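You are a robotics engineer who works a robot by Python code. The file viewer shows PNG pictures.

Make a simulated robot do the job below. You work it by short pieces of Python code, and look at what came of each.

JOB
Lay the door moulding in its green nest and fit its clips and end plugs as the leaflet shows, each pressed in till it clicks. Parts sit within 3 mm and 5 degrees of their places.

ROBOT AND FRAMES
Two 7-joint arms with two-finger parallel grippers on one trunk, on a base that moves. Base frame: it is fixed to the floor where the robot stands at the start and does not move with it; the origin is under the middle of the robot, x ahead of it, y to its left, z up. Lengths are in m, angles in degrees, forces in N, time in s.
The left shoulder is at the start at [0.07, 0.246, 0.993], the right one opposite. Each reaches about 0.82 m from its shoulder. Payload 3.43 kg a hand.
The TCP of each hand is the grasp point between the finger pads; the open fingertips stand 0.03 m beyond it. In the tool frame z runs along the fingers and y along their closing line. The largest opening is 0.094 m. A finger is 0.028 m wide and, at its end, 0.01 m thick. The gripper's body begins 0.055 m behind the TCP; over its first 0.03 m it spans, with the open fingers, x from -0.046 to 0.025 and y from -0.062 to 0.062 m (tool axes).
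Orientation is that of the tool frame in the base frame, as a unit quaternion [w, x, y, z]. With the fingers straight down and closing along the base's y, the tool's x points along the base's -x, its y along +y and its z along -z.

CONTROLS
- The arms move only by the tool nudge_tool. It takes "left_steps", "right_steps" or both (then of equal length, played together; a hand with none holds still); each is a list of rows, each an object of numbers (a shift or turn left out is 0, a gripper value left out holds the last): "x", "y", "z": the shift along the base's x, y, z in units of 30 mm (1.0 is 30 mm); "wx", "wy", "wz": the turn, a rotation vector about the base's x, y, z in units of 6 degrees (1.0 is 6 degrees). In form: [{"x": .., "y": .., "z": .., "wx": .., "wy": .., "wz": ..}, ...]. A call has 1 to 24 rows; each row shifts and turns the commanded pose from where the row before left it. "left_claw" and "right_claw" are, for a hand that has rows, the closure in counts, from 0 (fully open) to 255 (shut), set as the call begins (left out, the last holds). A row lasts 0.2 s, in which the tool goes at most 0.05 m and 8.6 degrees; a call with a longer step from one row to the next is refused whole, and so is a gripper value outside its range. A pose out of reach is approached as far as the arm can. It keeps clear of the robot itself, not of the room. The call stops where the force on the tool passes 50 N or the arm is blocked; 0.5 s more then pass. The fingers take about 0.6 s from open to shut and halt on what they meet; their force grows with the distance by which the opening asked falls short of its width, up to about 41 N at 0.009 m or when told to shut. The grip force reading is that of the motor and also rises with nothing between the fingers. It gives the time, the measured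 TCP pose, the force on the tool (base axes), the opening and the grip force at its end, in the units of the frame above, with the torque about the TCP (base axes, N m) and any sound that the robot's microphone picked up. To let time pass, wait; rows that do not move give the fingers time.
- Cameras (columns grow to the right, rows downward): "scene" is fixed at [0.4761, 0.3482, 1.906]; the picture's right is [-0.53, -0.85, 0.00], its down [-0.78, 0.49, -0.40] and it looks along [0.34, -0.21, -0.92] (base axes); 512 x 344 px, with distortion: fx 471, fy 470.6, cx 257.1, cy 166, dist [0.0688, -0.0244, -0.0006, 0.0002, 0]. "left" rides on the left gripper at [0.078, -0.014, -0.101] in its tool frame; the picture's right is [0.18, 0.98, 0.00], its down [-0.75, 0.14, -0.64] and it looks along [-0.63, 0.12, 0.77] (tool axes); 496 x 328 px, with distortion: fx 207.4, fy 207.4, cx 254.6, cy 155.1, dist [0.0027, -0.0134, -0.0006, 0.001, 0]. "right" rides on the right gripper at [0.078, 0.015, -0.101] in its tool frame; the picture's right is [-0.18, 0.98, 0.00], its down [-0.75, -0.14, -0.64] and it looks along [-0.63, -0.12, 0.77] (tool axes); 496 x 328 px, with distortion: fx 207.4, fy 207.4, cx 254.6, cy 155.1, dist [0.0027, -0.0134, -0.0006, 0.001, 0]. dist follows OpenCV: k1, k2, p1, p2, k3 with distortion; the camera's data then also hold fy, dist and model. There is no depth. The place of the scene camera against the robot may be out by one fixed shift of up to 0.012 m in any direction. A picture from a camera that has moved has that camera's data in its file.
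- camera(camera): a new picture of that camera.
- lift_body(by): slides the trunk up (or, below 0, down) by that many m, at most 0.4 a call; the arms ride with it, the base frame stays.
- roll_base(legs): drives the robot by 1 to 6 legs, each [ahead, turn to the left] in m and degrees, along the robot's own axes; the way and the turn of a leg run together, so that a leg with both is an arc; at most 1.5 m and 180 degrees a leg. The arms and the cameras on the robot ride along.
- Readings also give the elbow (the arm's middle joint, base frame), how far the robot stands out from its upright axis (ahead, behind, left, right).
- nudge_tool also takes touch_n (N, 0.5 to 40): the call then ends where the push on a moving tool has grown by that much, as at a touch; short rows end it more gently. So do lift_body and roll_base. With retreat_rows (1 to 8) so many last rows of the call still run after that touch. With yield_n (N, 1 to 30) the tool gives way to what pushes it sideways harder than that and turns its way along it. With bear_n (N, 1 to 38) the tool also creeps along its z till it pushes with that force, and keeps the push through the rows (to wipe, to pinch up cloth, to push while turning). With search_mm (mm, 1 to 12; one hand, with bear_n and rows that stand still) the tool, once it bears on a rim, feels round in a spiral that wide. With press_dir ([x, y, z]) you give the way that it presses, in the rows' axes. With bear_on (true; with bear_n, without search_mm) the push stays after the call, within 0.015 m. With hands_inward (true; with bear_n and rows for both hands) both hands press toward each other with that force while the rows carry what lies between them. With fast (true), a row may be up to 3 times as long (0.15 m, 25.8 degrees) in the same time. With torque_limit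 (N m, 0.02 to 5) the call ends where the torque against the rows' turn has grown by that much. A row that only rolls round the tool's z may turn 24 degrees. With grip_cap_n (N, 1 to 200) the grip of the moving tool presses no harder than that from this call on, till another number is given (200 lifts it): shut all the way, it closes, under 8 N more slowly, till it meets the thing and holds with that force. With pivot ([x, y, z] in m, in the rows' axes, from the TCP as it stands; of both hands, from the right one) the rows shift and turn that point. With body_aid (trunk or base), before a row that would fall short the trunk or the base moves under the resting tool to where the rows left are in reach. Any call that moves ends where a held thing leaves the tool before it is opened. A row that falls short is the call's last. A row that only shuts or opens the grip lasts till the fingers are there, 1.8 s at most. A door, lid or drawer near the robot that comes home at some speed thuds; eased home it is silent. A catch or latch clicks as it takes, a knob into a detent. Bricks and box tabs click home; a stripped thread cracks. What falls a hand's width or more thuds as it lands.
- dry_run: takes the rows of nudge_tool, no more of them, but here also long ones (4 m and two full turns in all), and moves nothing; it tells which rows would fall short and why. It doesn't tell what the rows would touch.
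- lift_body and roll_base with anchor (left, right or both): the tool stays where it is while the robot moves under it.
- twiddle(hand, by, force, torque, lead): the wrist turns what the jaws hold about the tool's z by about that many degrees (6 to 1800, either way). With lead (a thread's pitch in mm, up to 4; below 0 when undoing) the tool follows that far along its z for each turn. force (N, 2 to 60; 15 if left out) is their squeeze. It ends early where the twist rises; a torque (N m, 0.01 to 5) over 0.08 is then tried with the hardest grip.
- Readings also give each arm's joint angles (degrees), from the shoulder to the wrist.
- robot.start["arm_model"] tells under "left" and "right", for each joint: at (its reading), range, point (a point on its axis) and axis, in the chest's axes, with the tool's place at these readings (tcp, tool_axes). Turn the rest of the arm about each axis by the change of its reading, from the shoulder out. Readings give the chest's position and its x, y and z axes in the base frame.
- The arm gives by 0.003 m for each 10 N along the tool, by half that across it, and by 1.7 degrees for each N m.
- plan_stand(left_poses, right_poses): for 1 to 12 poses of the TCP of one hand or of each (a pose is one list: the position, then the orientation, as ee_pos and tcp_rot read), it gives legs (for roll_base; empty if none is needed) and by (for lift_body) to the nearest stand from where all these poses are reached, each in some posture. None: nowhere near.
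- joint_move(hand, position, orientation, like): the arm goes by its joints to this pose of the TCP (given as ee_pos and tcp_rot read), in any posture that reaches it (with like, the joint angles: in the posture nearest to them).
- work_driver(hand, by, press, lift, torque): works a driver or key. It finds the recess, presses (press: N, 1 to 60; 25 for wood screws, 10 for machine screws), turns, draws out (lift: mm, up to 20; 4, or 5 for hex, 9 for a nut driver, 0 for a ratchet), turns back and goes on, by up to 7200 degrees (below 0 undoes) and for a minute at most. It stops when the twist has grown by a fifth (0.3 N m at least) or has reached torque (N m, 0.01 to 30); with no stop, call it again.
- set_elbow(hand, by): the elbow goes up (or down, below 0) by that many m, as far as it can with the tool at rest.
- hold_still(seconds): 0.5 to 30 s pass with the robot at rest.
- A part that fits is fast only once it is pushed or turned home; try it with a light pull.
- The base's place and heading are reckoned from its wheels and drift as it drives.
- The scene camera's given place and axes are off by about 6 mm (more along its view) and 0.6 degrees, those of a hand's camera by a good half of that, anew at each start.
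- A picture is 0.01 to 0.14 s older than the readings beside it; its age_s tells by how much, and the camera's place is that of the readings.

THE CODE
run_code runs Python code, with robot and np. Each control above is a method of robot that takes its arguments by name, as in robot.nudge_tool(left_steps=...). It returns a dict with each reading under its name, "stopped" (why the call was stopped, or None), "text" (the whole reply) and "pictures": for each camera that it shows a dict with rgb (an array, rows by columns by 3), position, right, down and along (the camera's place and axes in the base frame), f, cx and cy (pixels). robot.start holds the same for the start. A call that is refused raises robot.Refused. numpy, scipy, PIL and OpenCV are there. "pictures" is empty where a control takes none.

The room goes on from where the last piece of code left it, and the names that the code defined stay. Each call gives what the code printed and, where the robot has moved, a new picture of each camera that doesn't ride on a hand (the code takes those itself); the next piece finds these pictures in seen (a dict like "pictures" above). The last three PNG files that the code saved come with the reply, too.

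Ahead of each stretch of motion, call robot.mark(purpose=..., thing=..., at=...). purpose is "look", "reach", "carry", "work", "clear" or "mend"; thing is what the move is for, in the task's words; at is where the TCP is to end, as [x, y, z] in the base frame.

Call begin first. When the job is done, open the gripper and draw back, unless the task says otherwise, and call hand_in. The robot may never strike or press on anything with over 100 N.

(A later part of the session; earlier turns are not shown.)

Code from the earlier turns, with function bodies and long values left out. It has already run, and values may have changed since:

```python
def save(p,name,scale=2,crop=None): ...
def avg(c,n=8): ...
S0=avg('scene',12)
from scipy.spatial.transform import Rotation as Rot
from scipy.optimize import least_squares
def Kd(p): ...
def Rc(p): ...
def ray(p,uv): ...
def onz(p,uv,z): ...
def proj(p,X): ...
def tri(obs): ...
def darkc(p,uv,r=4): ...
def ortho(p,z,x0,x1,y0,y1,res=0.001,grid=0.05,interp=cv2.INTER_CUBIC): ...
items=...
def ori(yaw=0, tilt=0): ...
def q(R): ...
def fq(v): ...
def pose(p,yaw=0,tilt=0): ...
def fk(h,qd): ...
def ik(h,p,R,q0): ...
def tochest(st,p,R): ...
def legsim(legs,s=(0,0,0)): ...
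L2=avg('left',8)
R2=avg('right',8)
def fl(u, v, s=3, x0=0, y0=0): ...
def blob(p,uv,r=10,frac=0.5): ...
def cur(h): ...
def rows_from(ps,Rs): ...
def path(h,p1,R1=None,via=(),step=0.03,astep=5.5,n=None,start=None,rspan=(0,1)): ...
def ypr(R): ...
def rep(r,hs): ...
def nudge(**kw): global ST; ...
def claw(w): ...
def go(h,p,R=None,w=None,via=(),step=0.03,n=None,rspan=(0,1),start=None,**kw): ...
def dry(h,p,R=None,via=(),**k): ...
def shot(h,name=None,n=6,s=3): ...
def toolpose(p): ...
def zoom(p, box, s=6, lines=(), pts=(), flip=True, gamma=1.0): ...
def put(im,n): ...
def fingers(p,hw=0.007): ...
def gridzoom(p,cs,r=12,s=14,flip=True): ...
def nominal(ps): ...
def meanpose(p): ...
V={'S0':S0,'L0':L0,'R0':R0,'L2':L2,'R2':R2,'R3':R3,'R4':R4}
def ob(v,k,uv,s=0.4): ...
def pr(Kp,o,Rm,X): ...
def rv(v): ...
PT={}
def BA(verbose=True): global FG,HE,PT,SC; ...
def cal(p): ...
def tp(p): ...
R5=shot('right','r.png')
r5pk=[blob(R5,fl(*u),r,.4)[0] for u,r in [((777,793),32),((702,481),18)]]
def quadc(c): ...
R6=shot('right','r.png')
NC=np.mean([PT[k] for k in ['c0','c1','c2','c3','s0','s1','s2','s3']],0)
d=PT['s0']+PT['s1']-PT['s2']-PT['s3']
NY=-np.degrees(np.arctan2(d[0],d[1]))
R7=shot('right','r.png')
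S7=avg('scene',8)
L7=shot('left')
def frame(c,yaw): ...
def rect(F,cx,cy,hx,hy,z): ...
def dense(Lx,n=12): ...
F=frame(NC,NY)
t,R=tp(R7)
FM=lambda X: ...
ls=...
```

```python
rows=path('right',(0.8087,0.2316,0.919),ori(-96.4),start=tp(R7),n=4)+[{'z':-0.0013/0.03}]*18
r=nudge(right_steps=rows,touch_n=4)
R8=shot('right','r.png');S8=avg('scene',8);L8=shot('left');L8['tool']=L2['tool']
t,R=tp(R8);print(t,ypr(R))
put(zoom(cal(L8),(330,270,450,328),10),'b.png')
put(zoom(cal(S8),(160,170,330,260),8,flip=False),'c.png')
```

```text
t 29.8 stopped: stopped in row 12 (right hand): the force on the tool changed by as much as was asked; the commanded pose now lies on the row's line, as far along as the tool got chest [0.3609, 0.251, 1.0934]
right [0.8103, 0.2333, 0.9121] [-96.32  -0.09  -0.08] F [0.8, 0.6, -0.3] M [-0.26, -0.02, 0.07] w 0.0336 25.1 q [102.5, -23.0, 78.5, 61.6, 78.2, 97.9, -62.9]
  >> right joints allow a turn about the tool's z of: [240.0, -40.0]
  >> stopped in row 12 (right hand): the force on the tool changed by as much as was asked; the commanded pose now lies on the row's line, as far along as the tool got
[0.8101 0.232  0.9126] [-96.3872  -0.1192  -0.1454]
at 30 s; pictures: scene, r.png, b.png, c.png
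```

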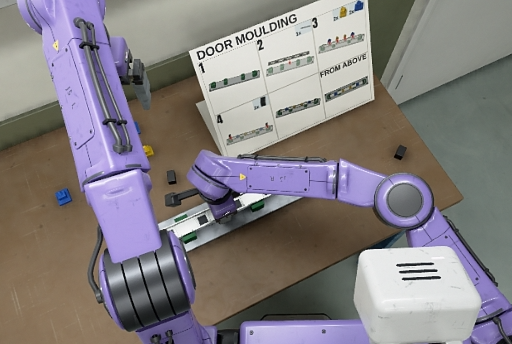

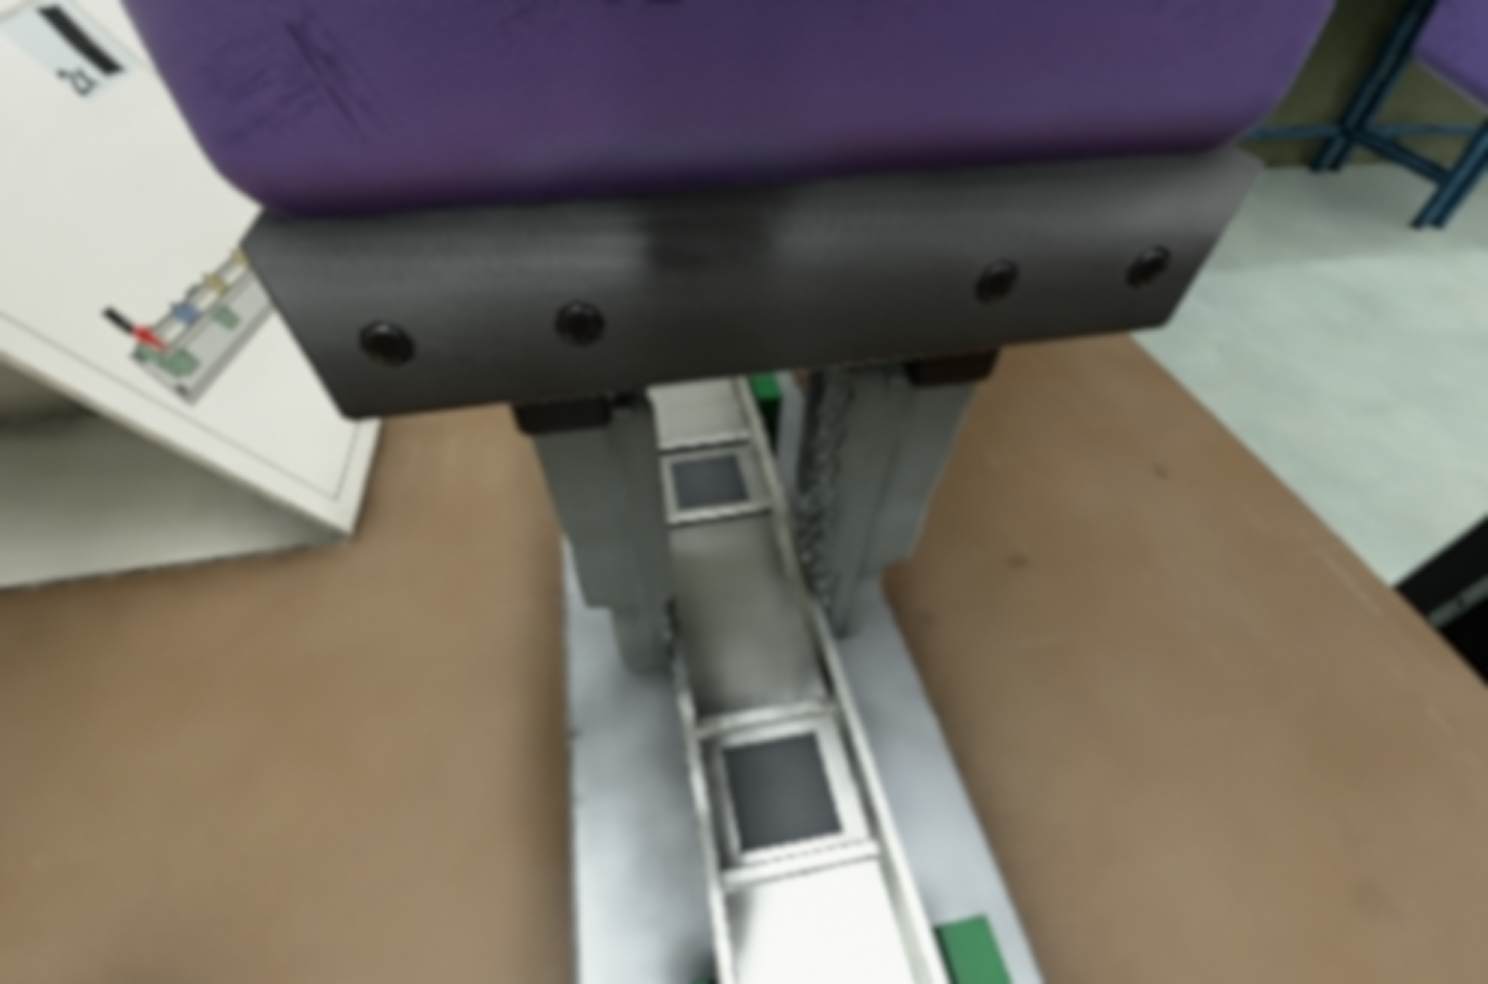

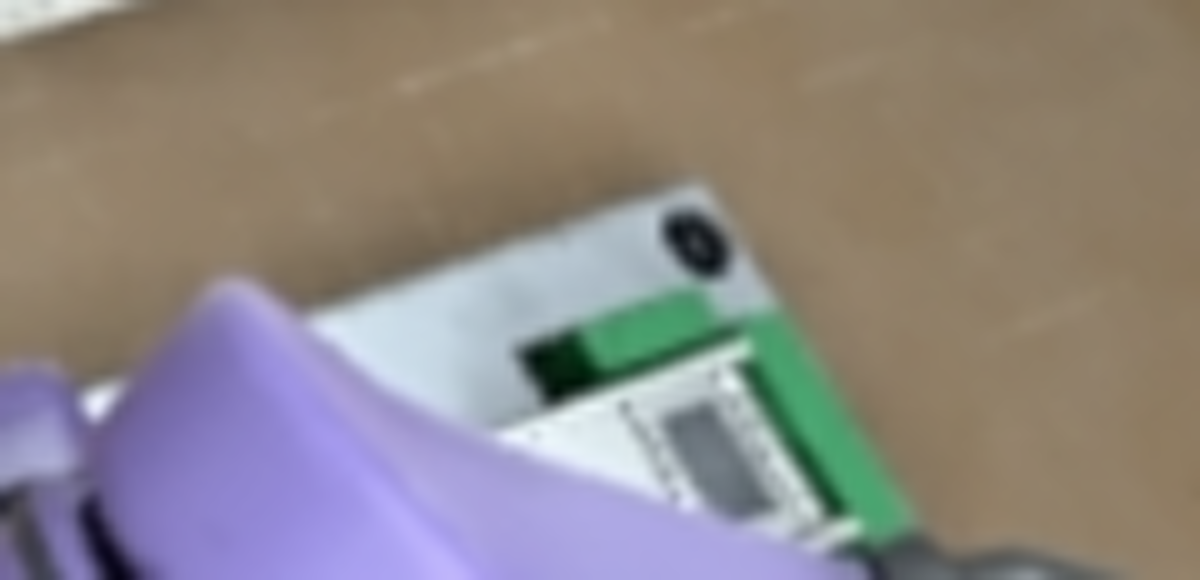

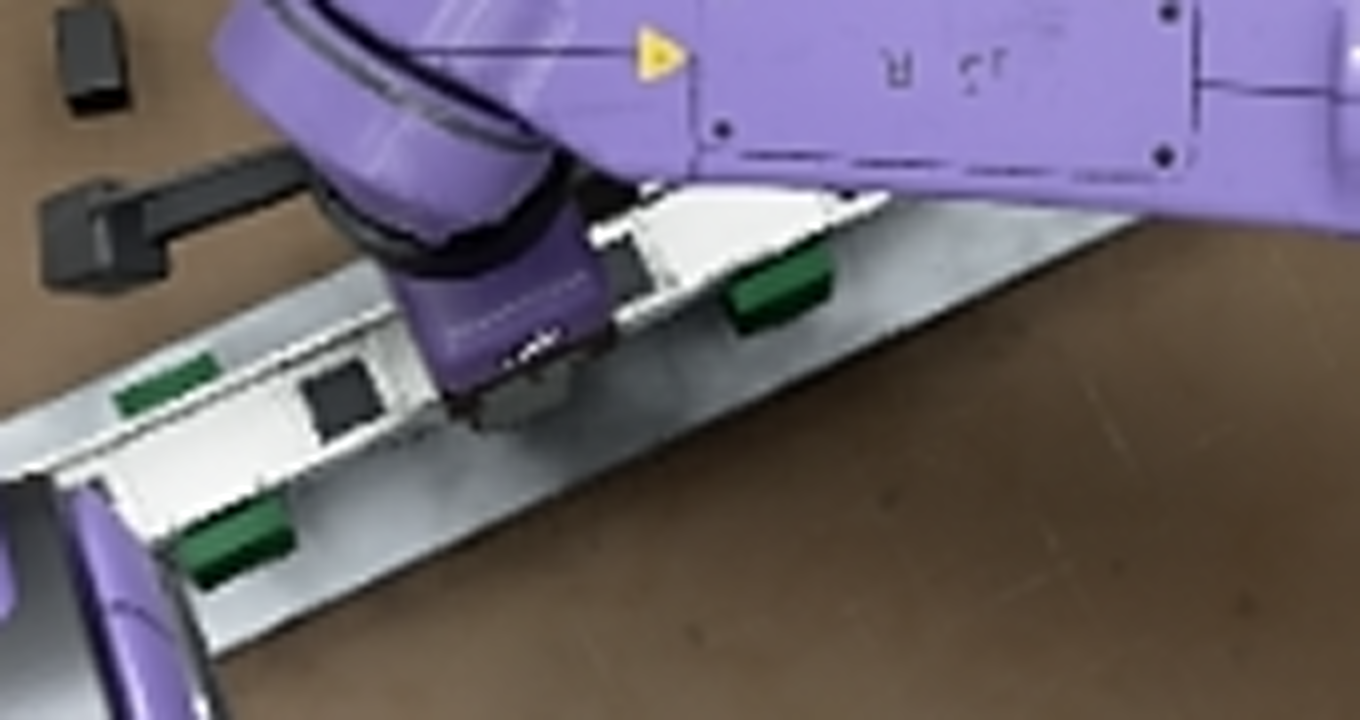

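```python
def us(u,v,s,x0,y0): return np.array([(u+.5)/s-.5+x0,(v+.5)/s-.5+y0])
cS=cal(S0);cL=cal(L2)
for n,a,b in [('wall far-left',(786,818),(638,232)),('wall far-right',(893,780),(772,165)),('floor',(912,838),(790,228)),('stop top',(965,800),(845,178)),('stop top2',(1088,995),(943,343))]:
    print(n,tri([(cL,fl(a[0],a[1]-522,9,300,270)),(cS,us(*b,12,232,150))]))
print(tri([(cal(R8),fl(986,915)),(cS,us(1089,361,12,105,205))]))
def nestl(zf,zw): return [rect(F,s*.024,y,.005,.015,zw) for s in(1,-1) for y in(-.195,-.085,.085,.195)]+[rect(F,0,y,.019,.015,zf) for y in(-.195,-.085,.085,.195)]+[rect(F,0,s*.217,.021,.005,zw) for s in(1,-1)]
put(zoom(cL,(325,280,430,328),13,nestl(.879,.887)),'a.png')
put(zoom(cal(R2),(120,215,225,300),12,nestl(.879,.887)),'b.png')
```

```text
wall far-left (array([0.8177, 0.0481, 0.8838]), [array([ 0., -0.]), array([ 0., -0.])])
wall far-right (array([0.8147, 0.0187, 0.8844]), [array([-0.1,  0.3]), array([-0.1,  0.3])])
floor (array([0.8034, 0.0216, 0.8804]), [array([-0.,  0.]), array([-0.,  0.])])
stop top (array([0.805 , 0.0079, 0.8856]), [array([ 0. , -0.1]), array([ 0. , -0.1])])
stop top2 (array([0.766 , 0.0118, 0.8852]), [array([ 0., -0.]), array([ 0., -0.])])
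(array([0.7902, 0.3038, 0.8901]), [array([0.4, 1. ]), array([-0.2,  0.1])])
at 30 s; pictures: a.png, b.png
```

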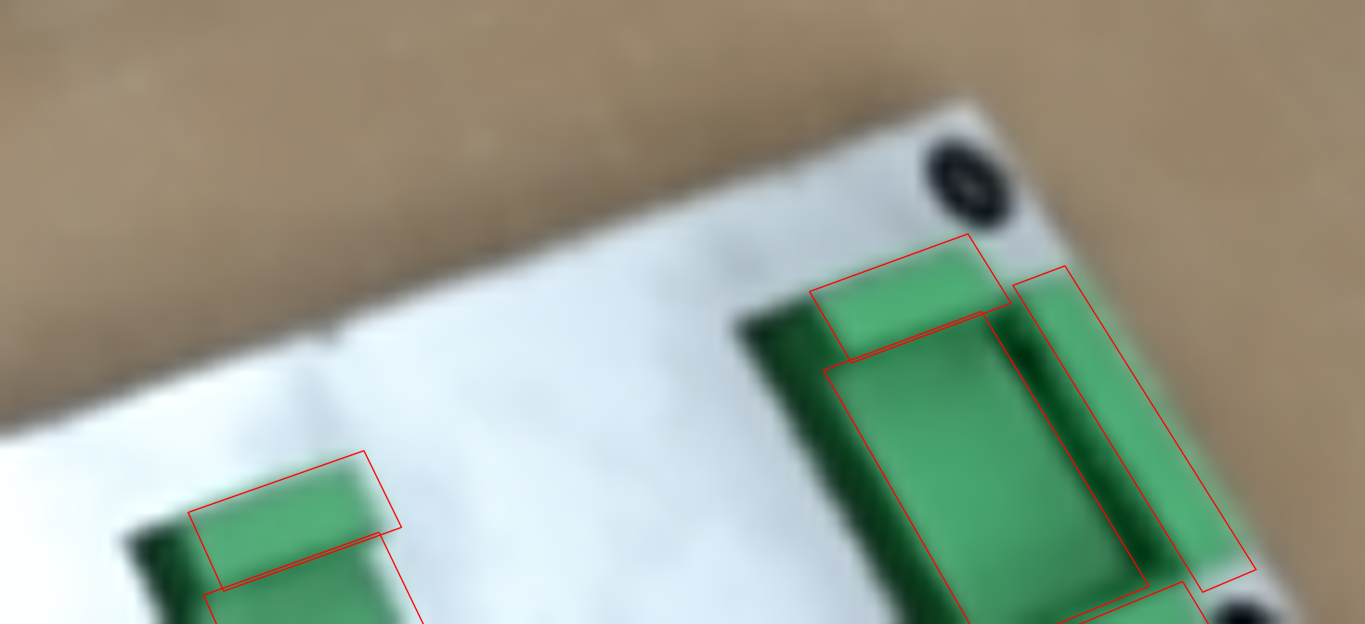

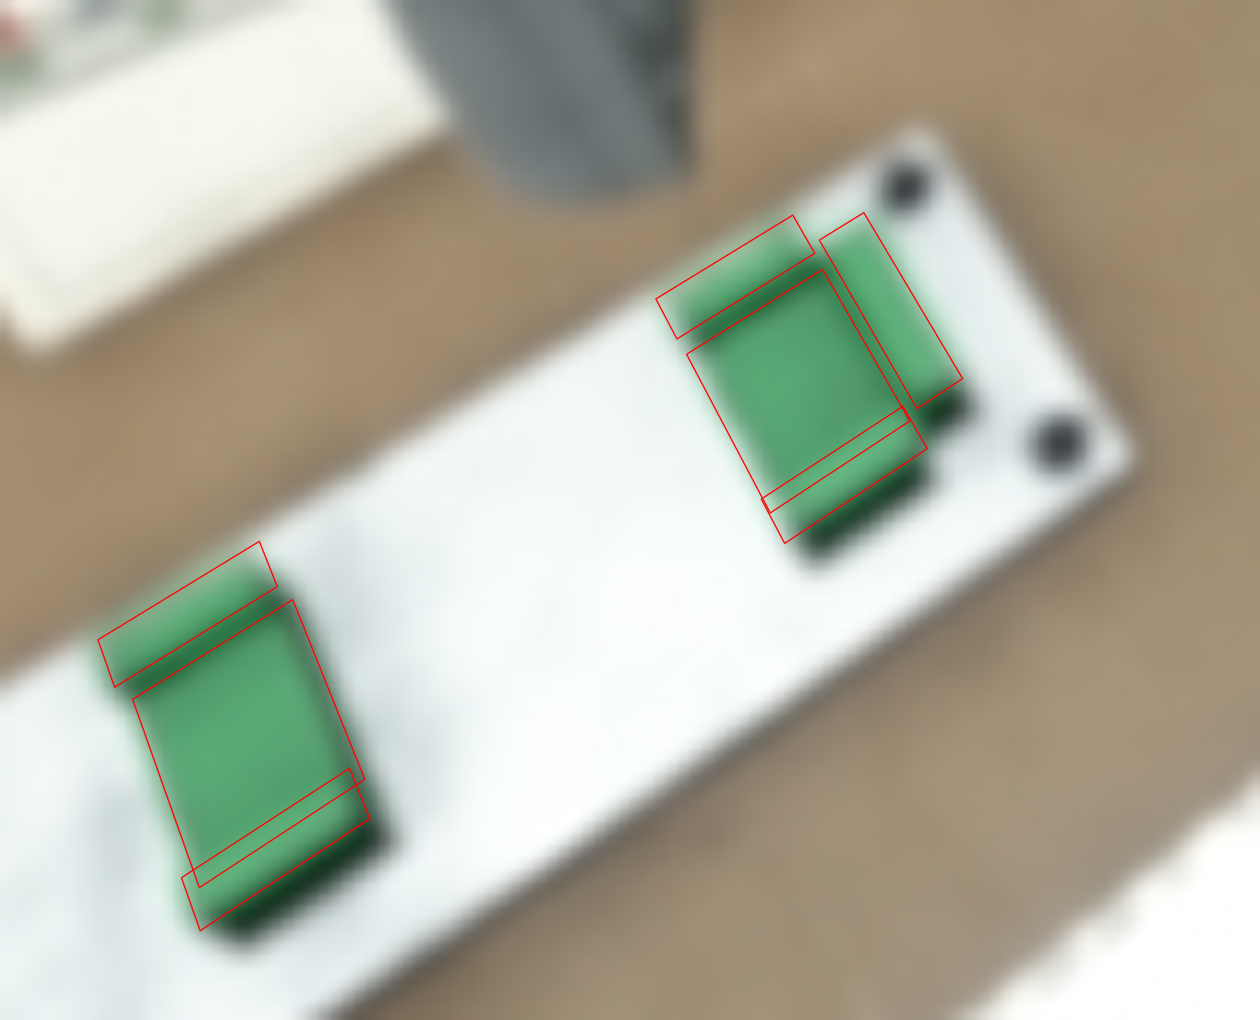

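```python
r=nudge(right_steps=[{'z':-0.001/0.03},{'z':-0.001/0.03},{},{}])
R9=shot('right');t,R=tp(R9);print(t,ypr(R));S9=avg('scene',6)
put(zoom(cal(R9),(150,110,360,328),5,[rect(FM,0,s*.0417,.0095,.009,.003) for s in (1,-1)]+nestl(.879,.886)[1:3]+nestl(.879,.886)[5:7]),'a.png')
```

```text
t 30.7 stopped: None chest [0.3606, 0.2509, 1.0935]
right [0.8098, 0.233, 0.9119] [-96.49  -0.24   0.09] F [1.9, -1.8, 2.8] M [-0.09, -0.09, 0.04] w 0.0336 25.0 q [102.4, -22.8, 78.5, 61.9, 78.0, 97.7, -62.5]
  >> left_mean force: [-0.07, -0.09, 0.19]
  >> right_mean force: [0.62, -0.45, 2.45]
  >> right joints allow a turn about the tool's z of: [240.0, -40.0]
[0.8097 0.2319 0.9118] [-96.4884  -0.212    0.1145]
at 31 s; pictures: scene, a.png
```

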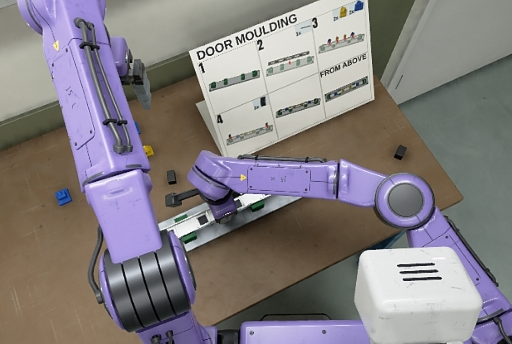

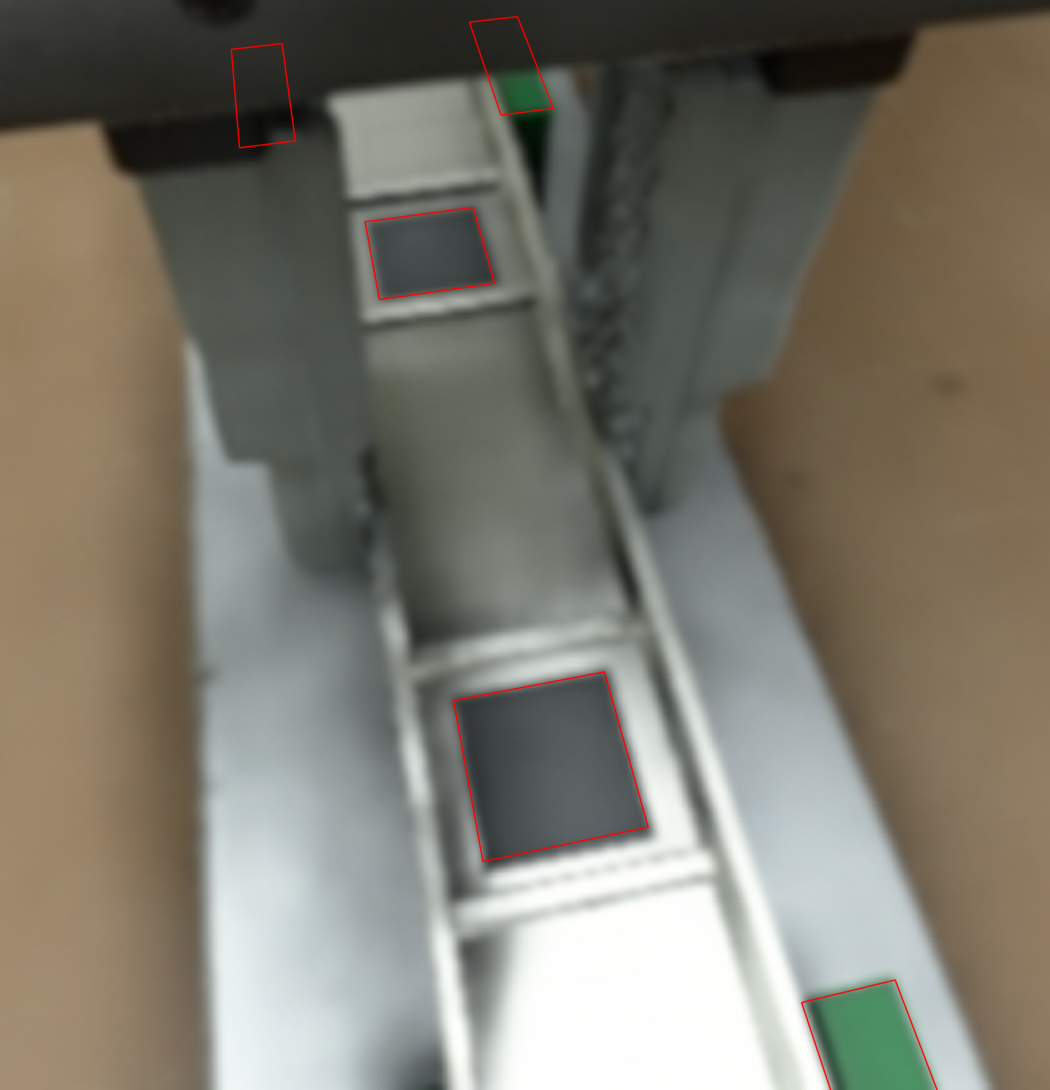

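```python
MC=t.copy();MY=-6.49
def tiles(ps,c,z,r=0.03,res=0.0002,grid=0.01): return np.hstack([ortho(cal(p),z,c[0]-r,c[0]+r,c[1]-r,c[1]+r,res,grid)[:int(2*r/res)-1,:int(2*r/res)-1] for p in ps])
C0={k:onz(cS,u,0.858) for k,u in items.items()};print(C0)
put(np.vstack([np.hstack([tiles([p],C0[k],0.856) for k in ['blueA','blueB','yelA','yelB']]) for p in (S0,L2,R2)]),'a.png')
put(np.vstack([tiles([S0,L2,R2],C0['plugA'],0.875,res=.00015),tiles([S0,L2,R2],C0['plugB'],0.875,res=.00015)]),'b.png')
```

```text
{'blueA': array([1.0397, 0.5137, 0.858 ]), 'blueB': array([1.1186, 0.2988, 0.858 ]), 'yelA': array([1.0518, 0.3667, 0.858 ]), 'yelB': array([1.0442, 0.2999, 0.858 ]), 'plugA': array([0.9541, 0.2812, 0.858 ]), 'plugB': array([ 0.7129, -0.221 ,  0.858 ]), 'm0': array([0.6669, 0.1632, 0.858 ]), 'm1': array([ 0.6369, -0.2249,  0.858 ])}
at 31 s; pictures: a.png, b.png
```

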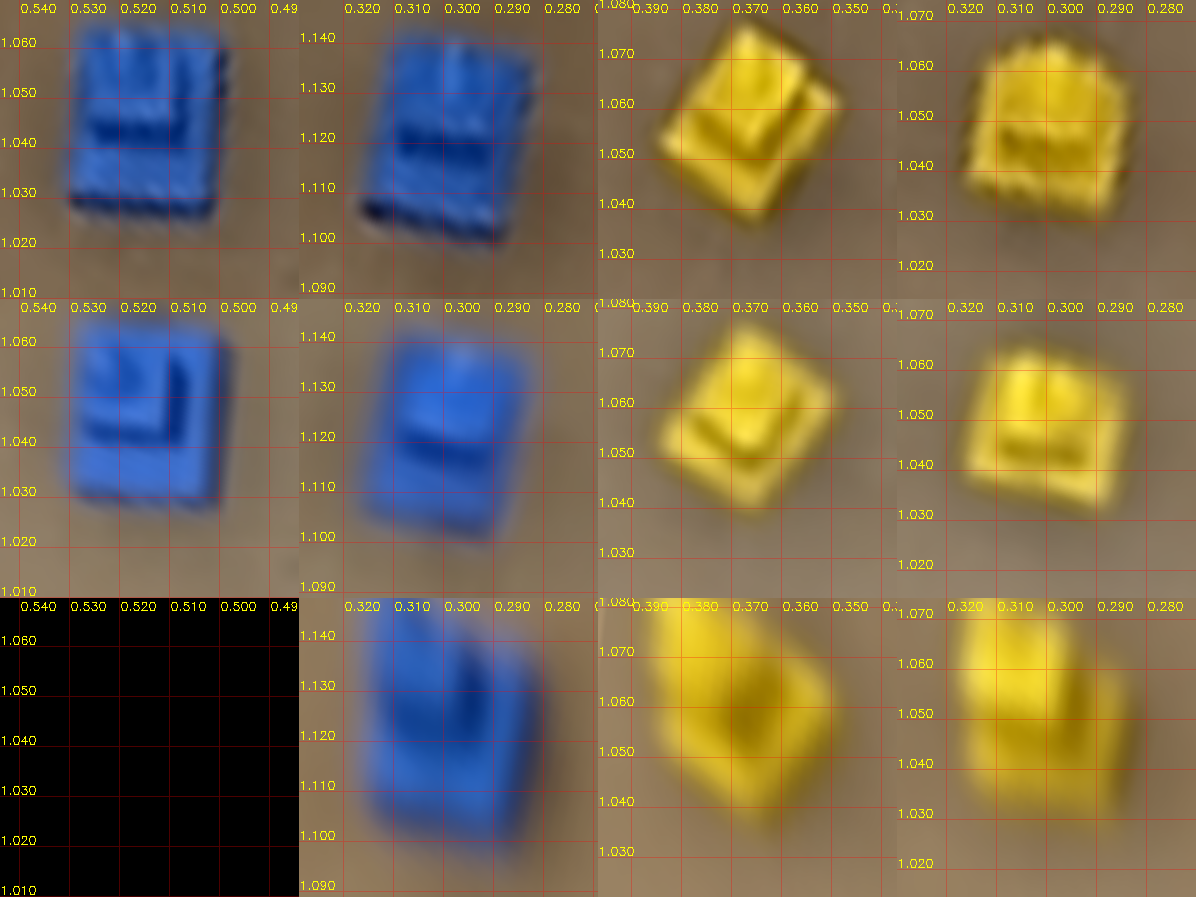

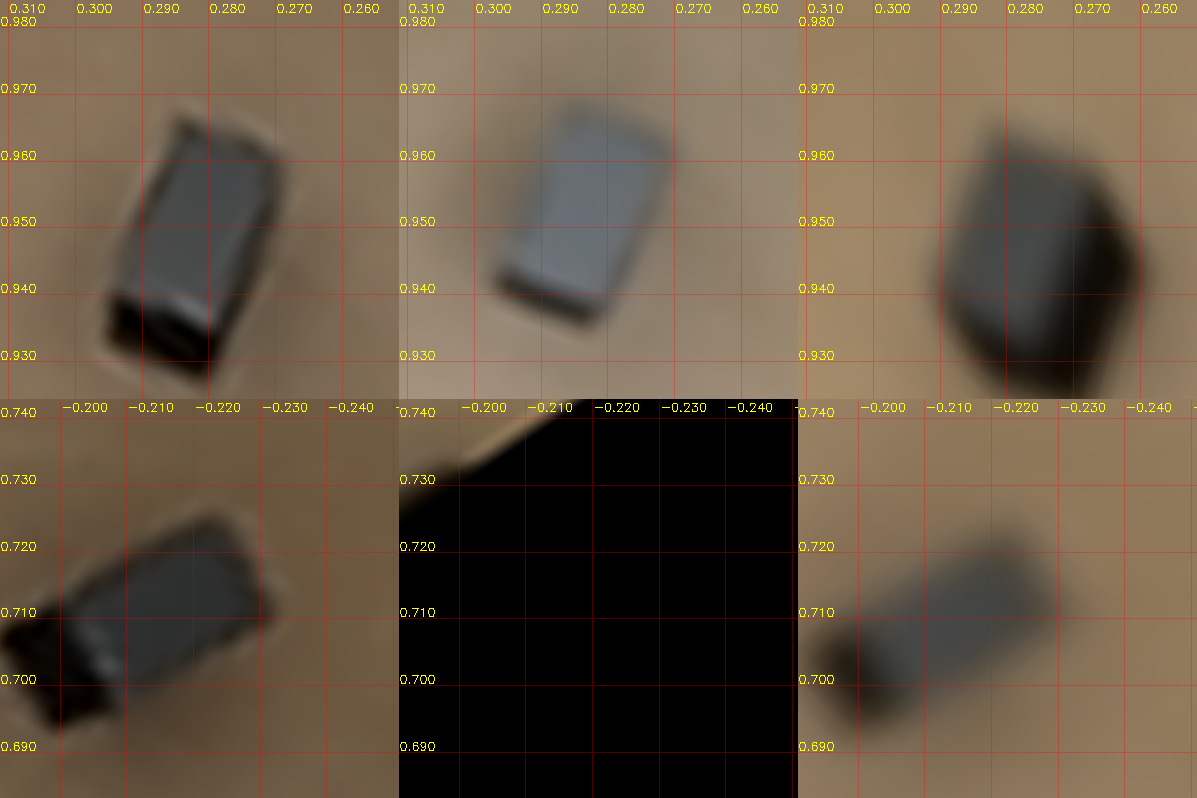

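```python
robot.mark(purpose='clear',thing='door moulding',at=[0.712,-0.219,0.97])
nudge(right_steps=[{}],right_claw=claw(0.052))
p1=(0.712,-0.219,0.97)
rr=path('right',p1,ori(-60),via=[(0.8097,0.232,1.0),(0.73,-0.14,1.0)],n=18,rspan=(.2,1),start=(tp(R9)[0]-[0,0,.001],tp(R9)[1]))
print(robot.dry_run(right_steps=rr)['text'])
nudge(right_steps=rr)
R10=shot('right');S10=avg('scene',8);L10=shot('left');L10['tool']=L2['tool']
robot.mark(purpose='reach',thing='blue clip',at=[1.046,0.516,0.889])
dry('left',(1.046,0.516,0.889),ori(-5.5))
go('left',(1.040,0.514,0.95),ori(-5.5),w=0.05,start=tp(L10),via=[(1.03,0.50,1.05)])
L11=shot('left','l.png')
put(zoom(cal(L10),(270,260,450,328),8),'b.png')
save(R10['rgb'][::-1,::-1],'r.png',2)
```

```text
t 31.7 stopped: None chest [0.3606, 0.251, 1.0935]
right [0.8101, 0.2333, 0.9119] [-96.49  -0.24   0.09] F [0.0, -0.1, -0.9] M [-0.04, 0.04, -0.01] w 0.0518 0.1 q [102.4, -22.9, 78.5, 61.8, 78.1, 97.7, -62.6]
  >> left_mean force: [-0.19, -0.35, 0.23]
  >> right_mean force: [-0.12, -0.12, -0.98]
  >> right joints allow a turn about the tool's z of: [240.0, -30.0]
every row is in reach
t 35.8 stopped: None chest [0.3604, 0.2506, 1.0935]
right [0.7113, -0.2202, 0.9698] [-59.84   0.21   0.14] F [-0.1, -0.3, -0.1] M [0.02, -0.03, 0.01] w 0.0518 0.1 q [116.5, 43.0, 65.1, 90.7, 78.1, 101.0, -140.4]
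  >> right joints allow a turn about the tool's z of: [320.0, -30.0]
every row is in reach
t 39.4 stopped: None chest [0.3606, 0.2522, 1.0951]
left [1.0392, 0.5146, 0.9498] [-5.39  0.11 -0.01] F [0.2, -0.7, -0.5] M [-0.02, 0.03, 0.04] w 0.0499 0.0 q [145.8, 21.1, -38.2, 84.6, 26.0, -66.7, -2.4]
  >> left joints allow a turn about the tool's z of: [230.0, -190.0]
at 39 s; pictures: scene, l.png, b.png, r.png
```

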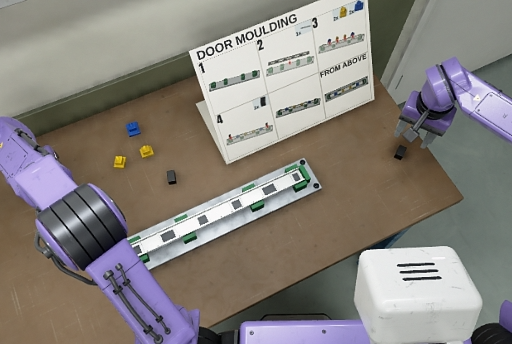

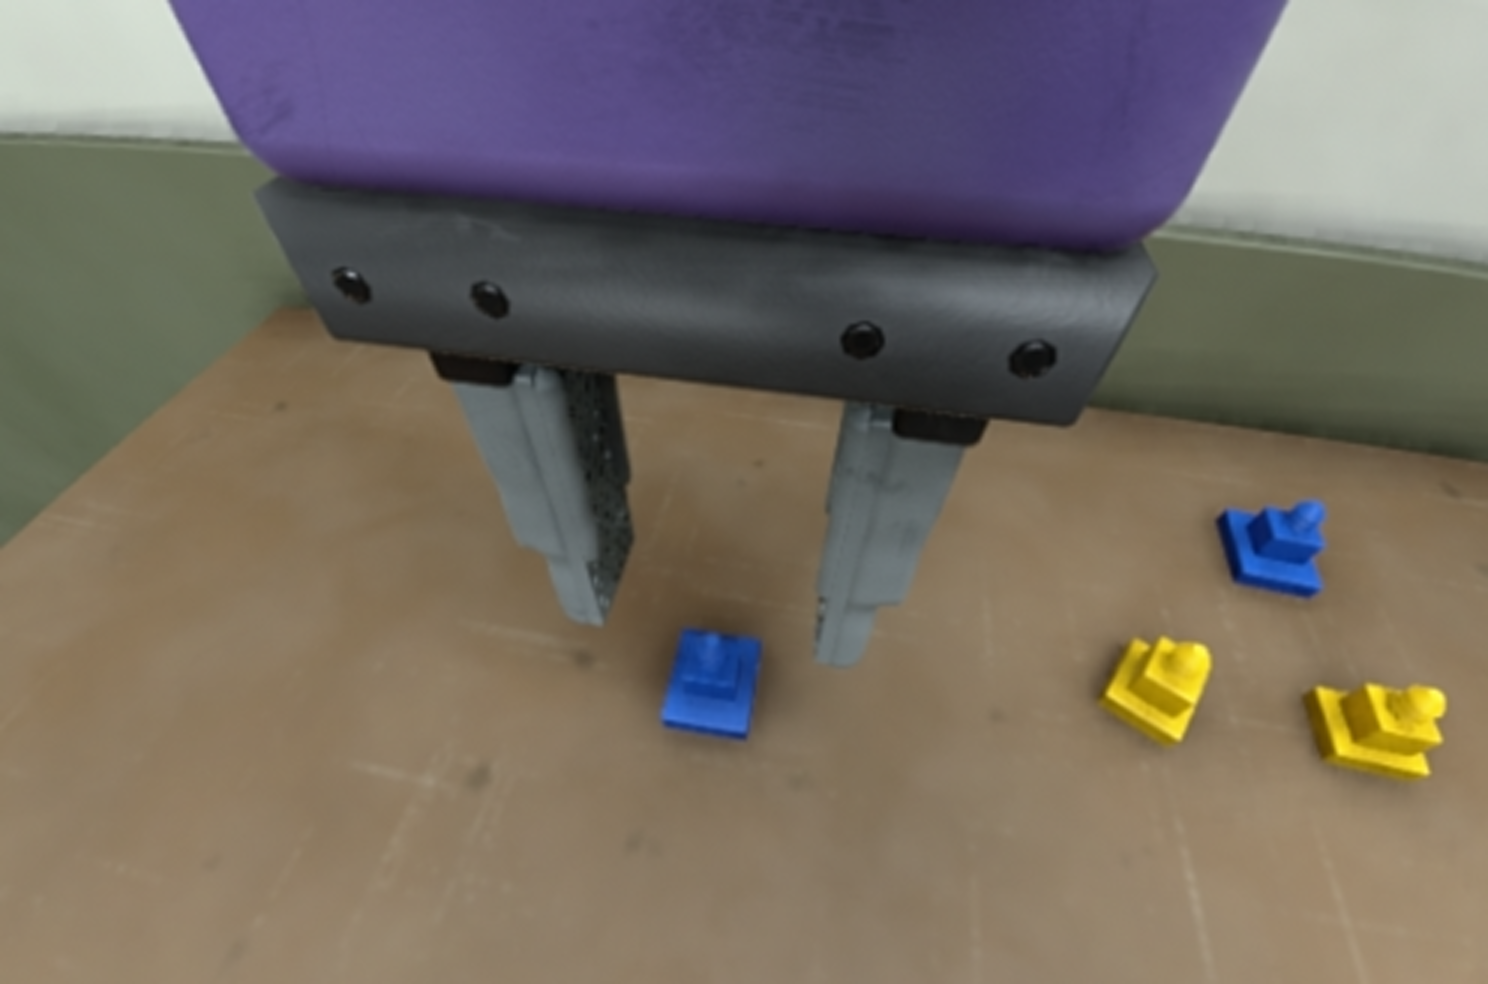

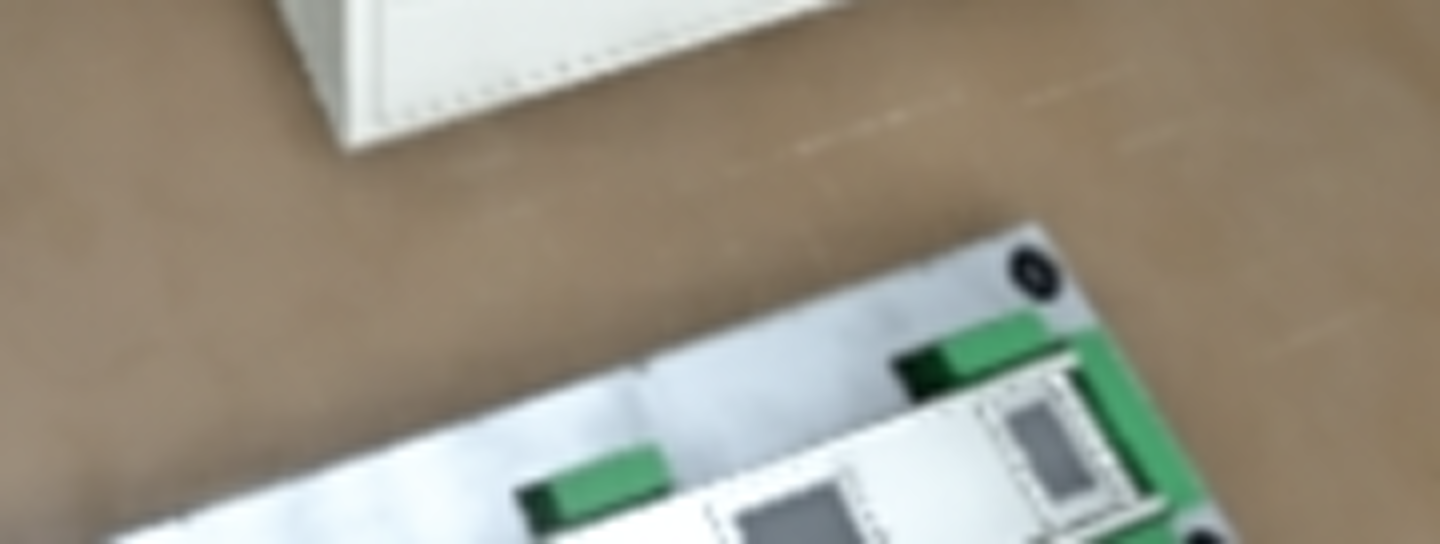

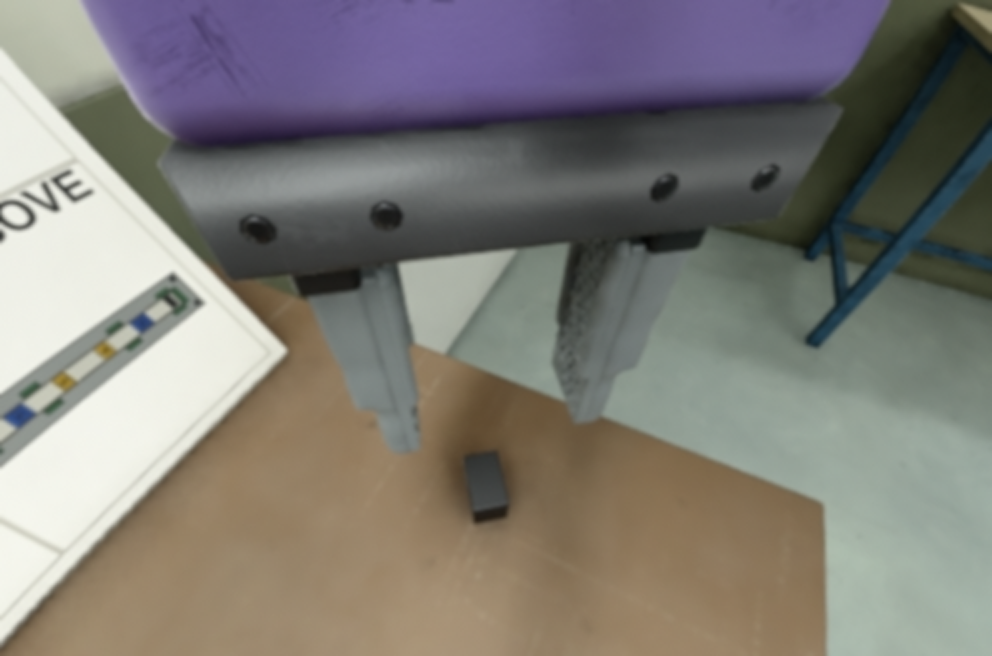

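```python
S11=avg('scene',10)
def box(F,hx,hy,z0,z1):
    a=rect(F,0,0,hx,hy,z0);b=rect(F,0,0,hx,hy,z1);return [a,b]+[np.array([a[i],b[i]]) for i in range(4)]
ZT=0.850
CL={'blueA':[1.046,0.516,-5.5],'blueB':[1.121,0.299,-13],'yelA':[1.057,0.369,52],'yelB':[1.048,0.300,-12]}
put(zoom(cal(L11),(210,200,265,255),18),'a.png')
put(zoom(cal(L11),(360,160,490,265),10),'b.png')
put(zoom(cal(S11),(115,150,330,280),7,flip=False),'c.png')
```

```text
at 39 s; pictures: a.png, b.png, c.png
```

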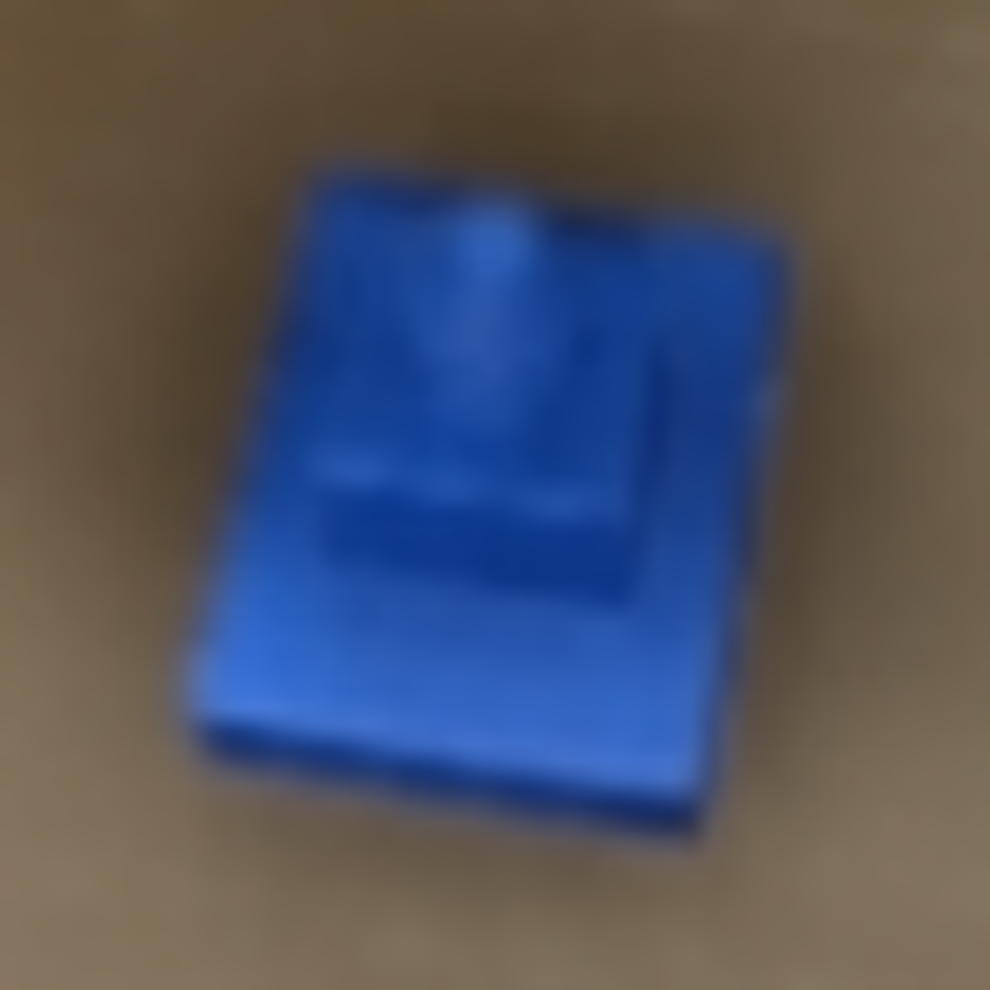

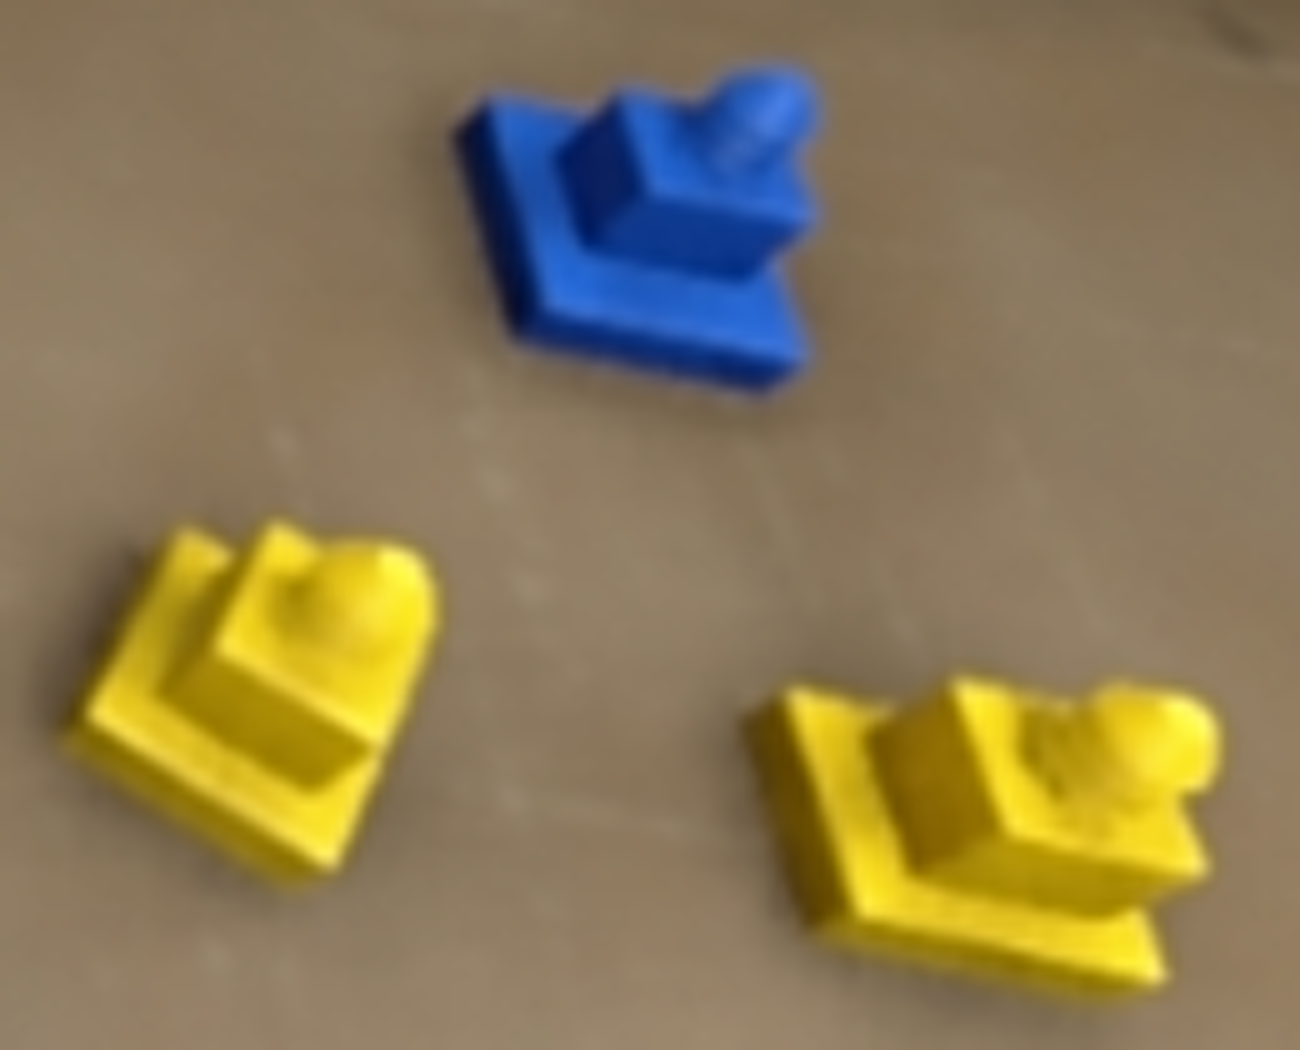

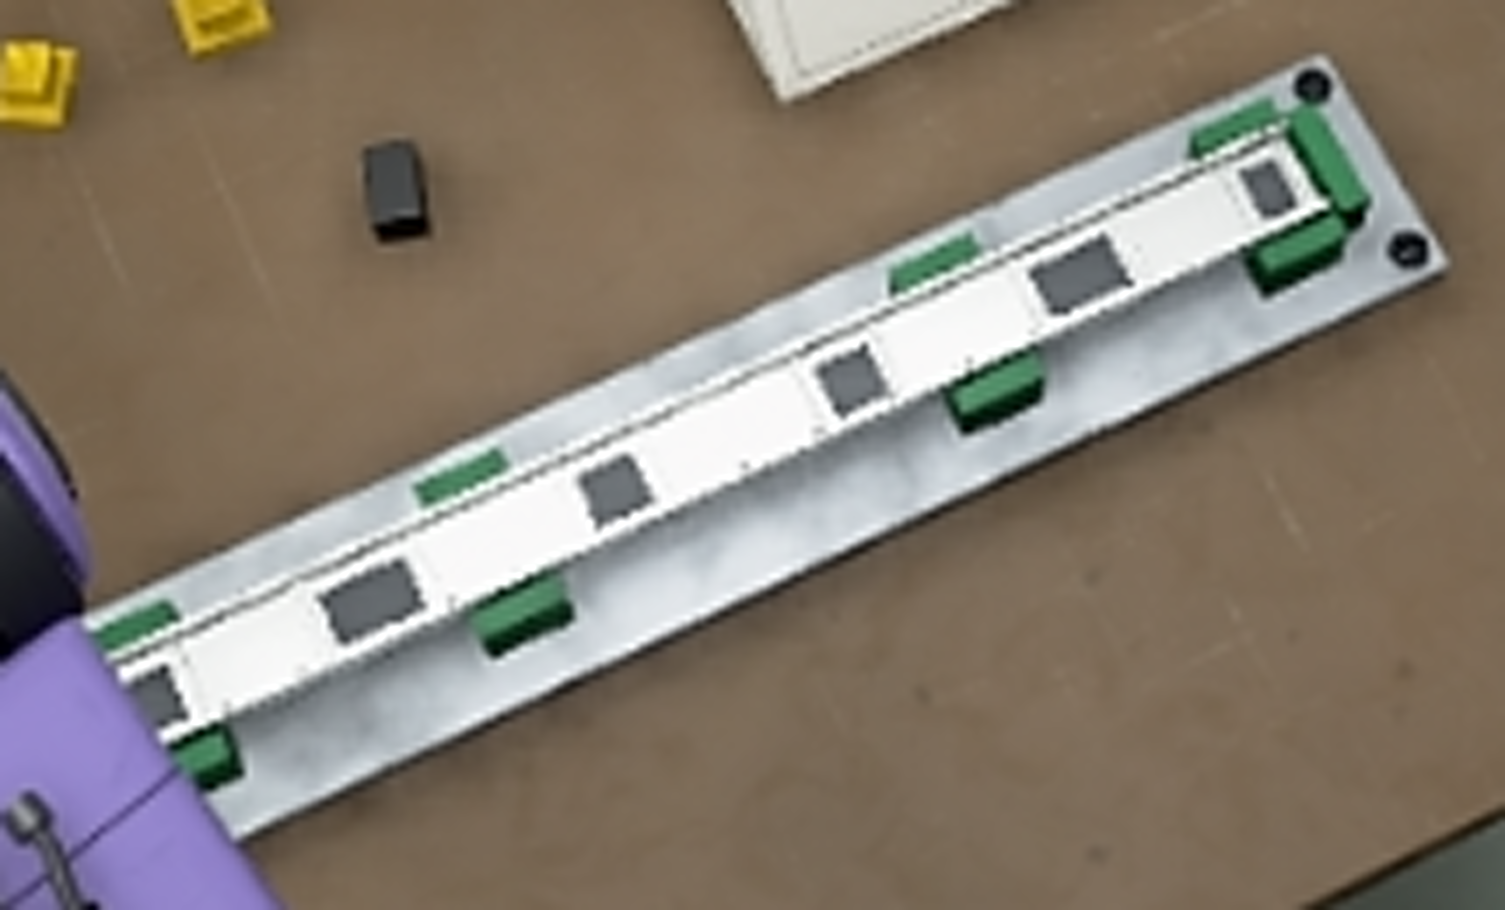

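```python
# corner codes: (level 0 bottom,1 plate top,2 block foot,3 block top ; sx ; sy)
CO={'blueA':[((1,1,1),(315,165)),((1,1,-1),(795,228)),((1,-1,-1),(712,797)),((1,-1,1),(181,712)),((0,-1,-1),(706,848)),((0,-1,1),(197,760)),((3,-1,1),(305,478)),((3,-1,-1),(632,523)),((2,-1,-1),(632,606)),((2,-1,1),(322,560))],
'blueB':[((1,1,1),(492,90)),((1,-1,1),(545,308)),((1,-1,-1),(812,355)),((0,1,1),(450,130)),((0,-1,1),(512,342)),((0,-1,-1),(765,395)),((3,1,1),(620,86)),((3,-1,1),(650,194)),((3,-1,-1),(820,222)),((2,1,1),(556,150)),((2,-1,1),(585,250)),((2,-1,-1),(745,280))],
'yelA':[((1,1,1),(85,715)),((1,-1,1),(335,870)),((1,1,-1),(186,522)),((0,1,1),(58,742)),((0,-1,1),(292,890)),((3,1,1),(215,645)),((3,-1,1),(378,745)),((3,1,-1),(275,518)),((2,1,1),(162,692)),((2,-1,1),(315,790))],
'yelB':[((1,1,1),(785,683)),((1,-1,1),(858,912)),((1,-1,-1),(1170,980)),((0,1,1),(742,718)),((0,-1,1),(808,932)),((0,-1,-1),(1105,1003)),((3,1,1),(950,675)),((3,-1,1),(1008,833)),((3,-1,-1),(1212,872)),((2,1,1),(868,735)),((2,-1,1),(918,872)),((2,-1,-1),(1112,915))]}
CO={k:[(c,fl(*u,18,210,200) if k=='blueA' else fl(*u,10,360,160)) for c,u in v] for k,v in CO.items()}
def ccorner(k,c,D):
    l,sx,sy=c
    if l<2:return np.array([sx*(D[0] if k[0]=='b' else D[1]),sy*D[2],l*D[5]])
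    return np.array([sx*D[3],sy*D[4],D[5] if l==2 else D[6]])
c11=cal(L11);ks=list(CL)
def f(x):
    res=[]
    for i,k in enumerate(ks):
        Fk=frame(x[7+3*i:9+3*i],x[9+3*i]*1000)
        for c,u in CO[k]:res.append(proj(c11,Fk(ccorner(k,c,x)+[0,0,ZT]))[0]-u)
    return np.concatenate(res)
s=least_squares(f,np.r_[.018,.012,.014,.007,.009,.005,.015,np.concatenate([np.array(CL[k])*[1,1,.001] for k in ks])])
D=s.x[:7];print(D*1e3,np.sqrt(np.mean(s.fun**2)));print(s.x[7:].reshape(4,3)*[1,1,1000])
CL1={k:s.x[7+3*i:10+3*i]*[1,1,1000] for i,k in enumerate(ks)}
def clipl(k,Fk,z0): return box(Fk,D[0] if k[0]=='b' else D[1],D[2],z0,z0+D[5])+box(Fk,D[3],D[4],z0+D[5],z0+D[6])
ls=sum([clipl(k,frame(CL1[k],CL1[k][2]),ZT) for k in ks],[])
put(zoom(cal(L2),(130,205,250,298),11,ls),'a.png')
put(zoom(cal(S0),(48,115,160,212),11,ls,flip=False),'b.png')
put(zoom(c11,(170,160,310,250),9,ls+fingers(L11,.013)),'c.png')
```

```text
[16.744  11.6649 14.0512  7.5636  8.6373  7.8181 19.6761] 0.39060917806607093
[[  1.0485   0.518   -4.0521]
 [  1.1244   0.3028 -11.0113]
 [  1.0594   0.37    53.9706]
 [  1.0502   0.3035  -9.986 ]]
at 39 s; pictures: a.png, b.png, c.png
```

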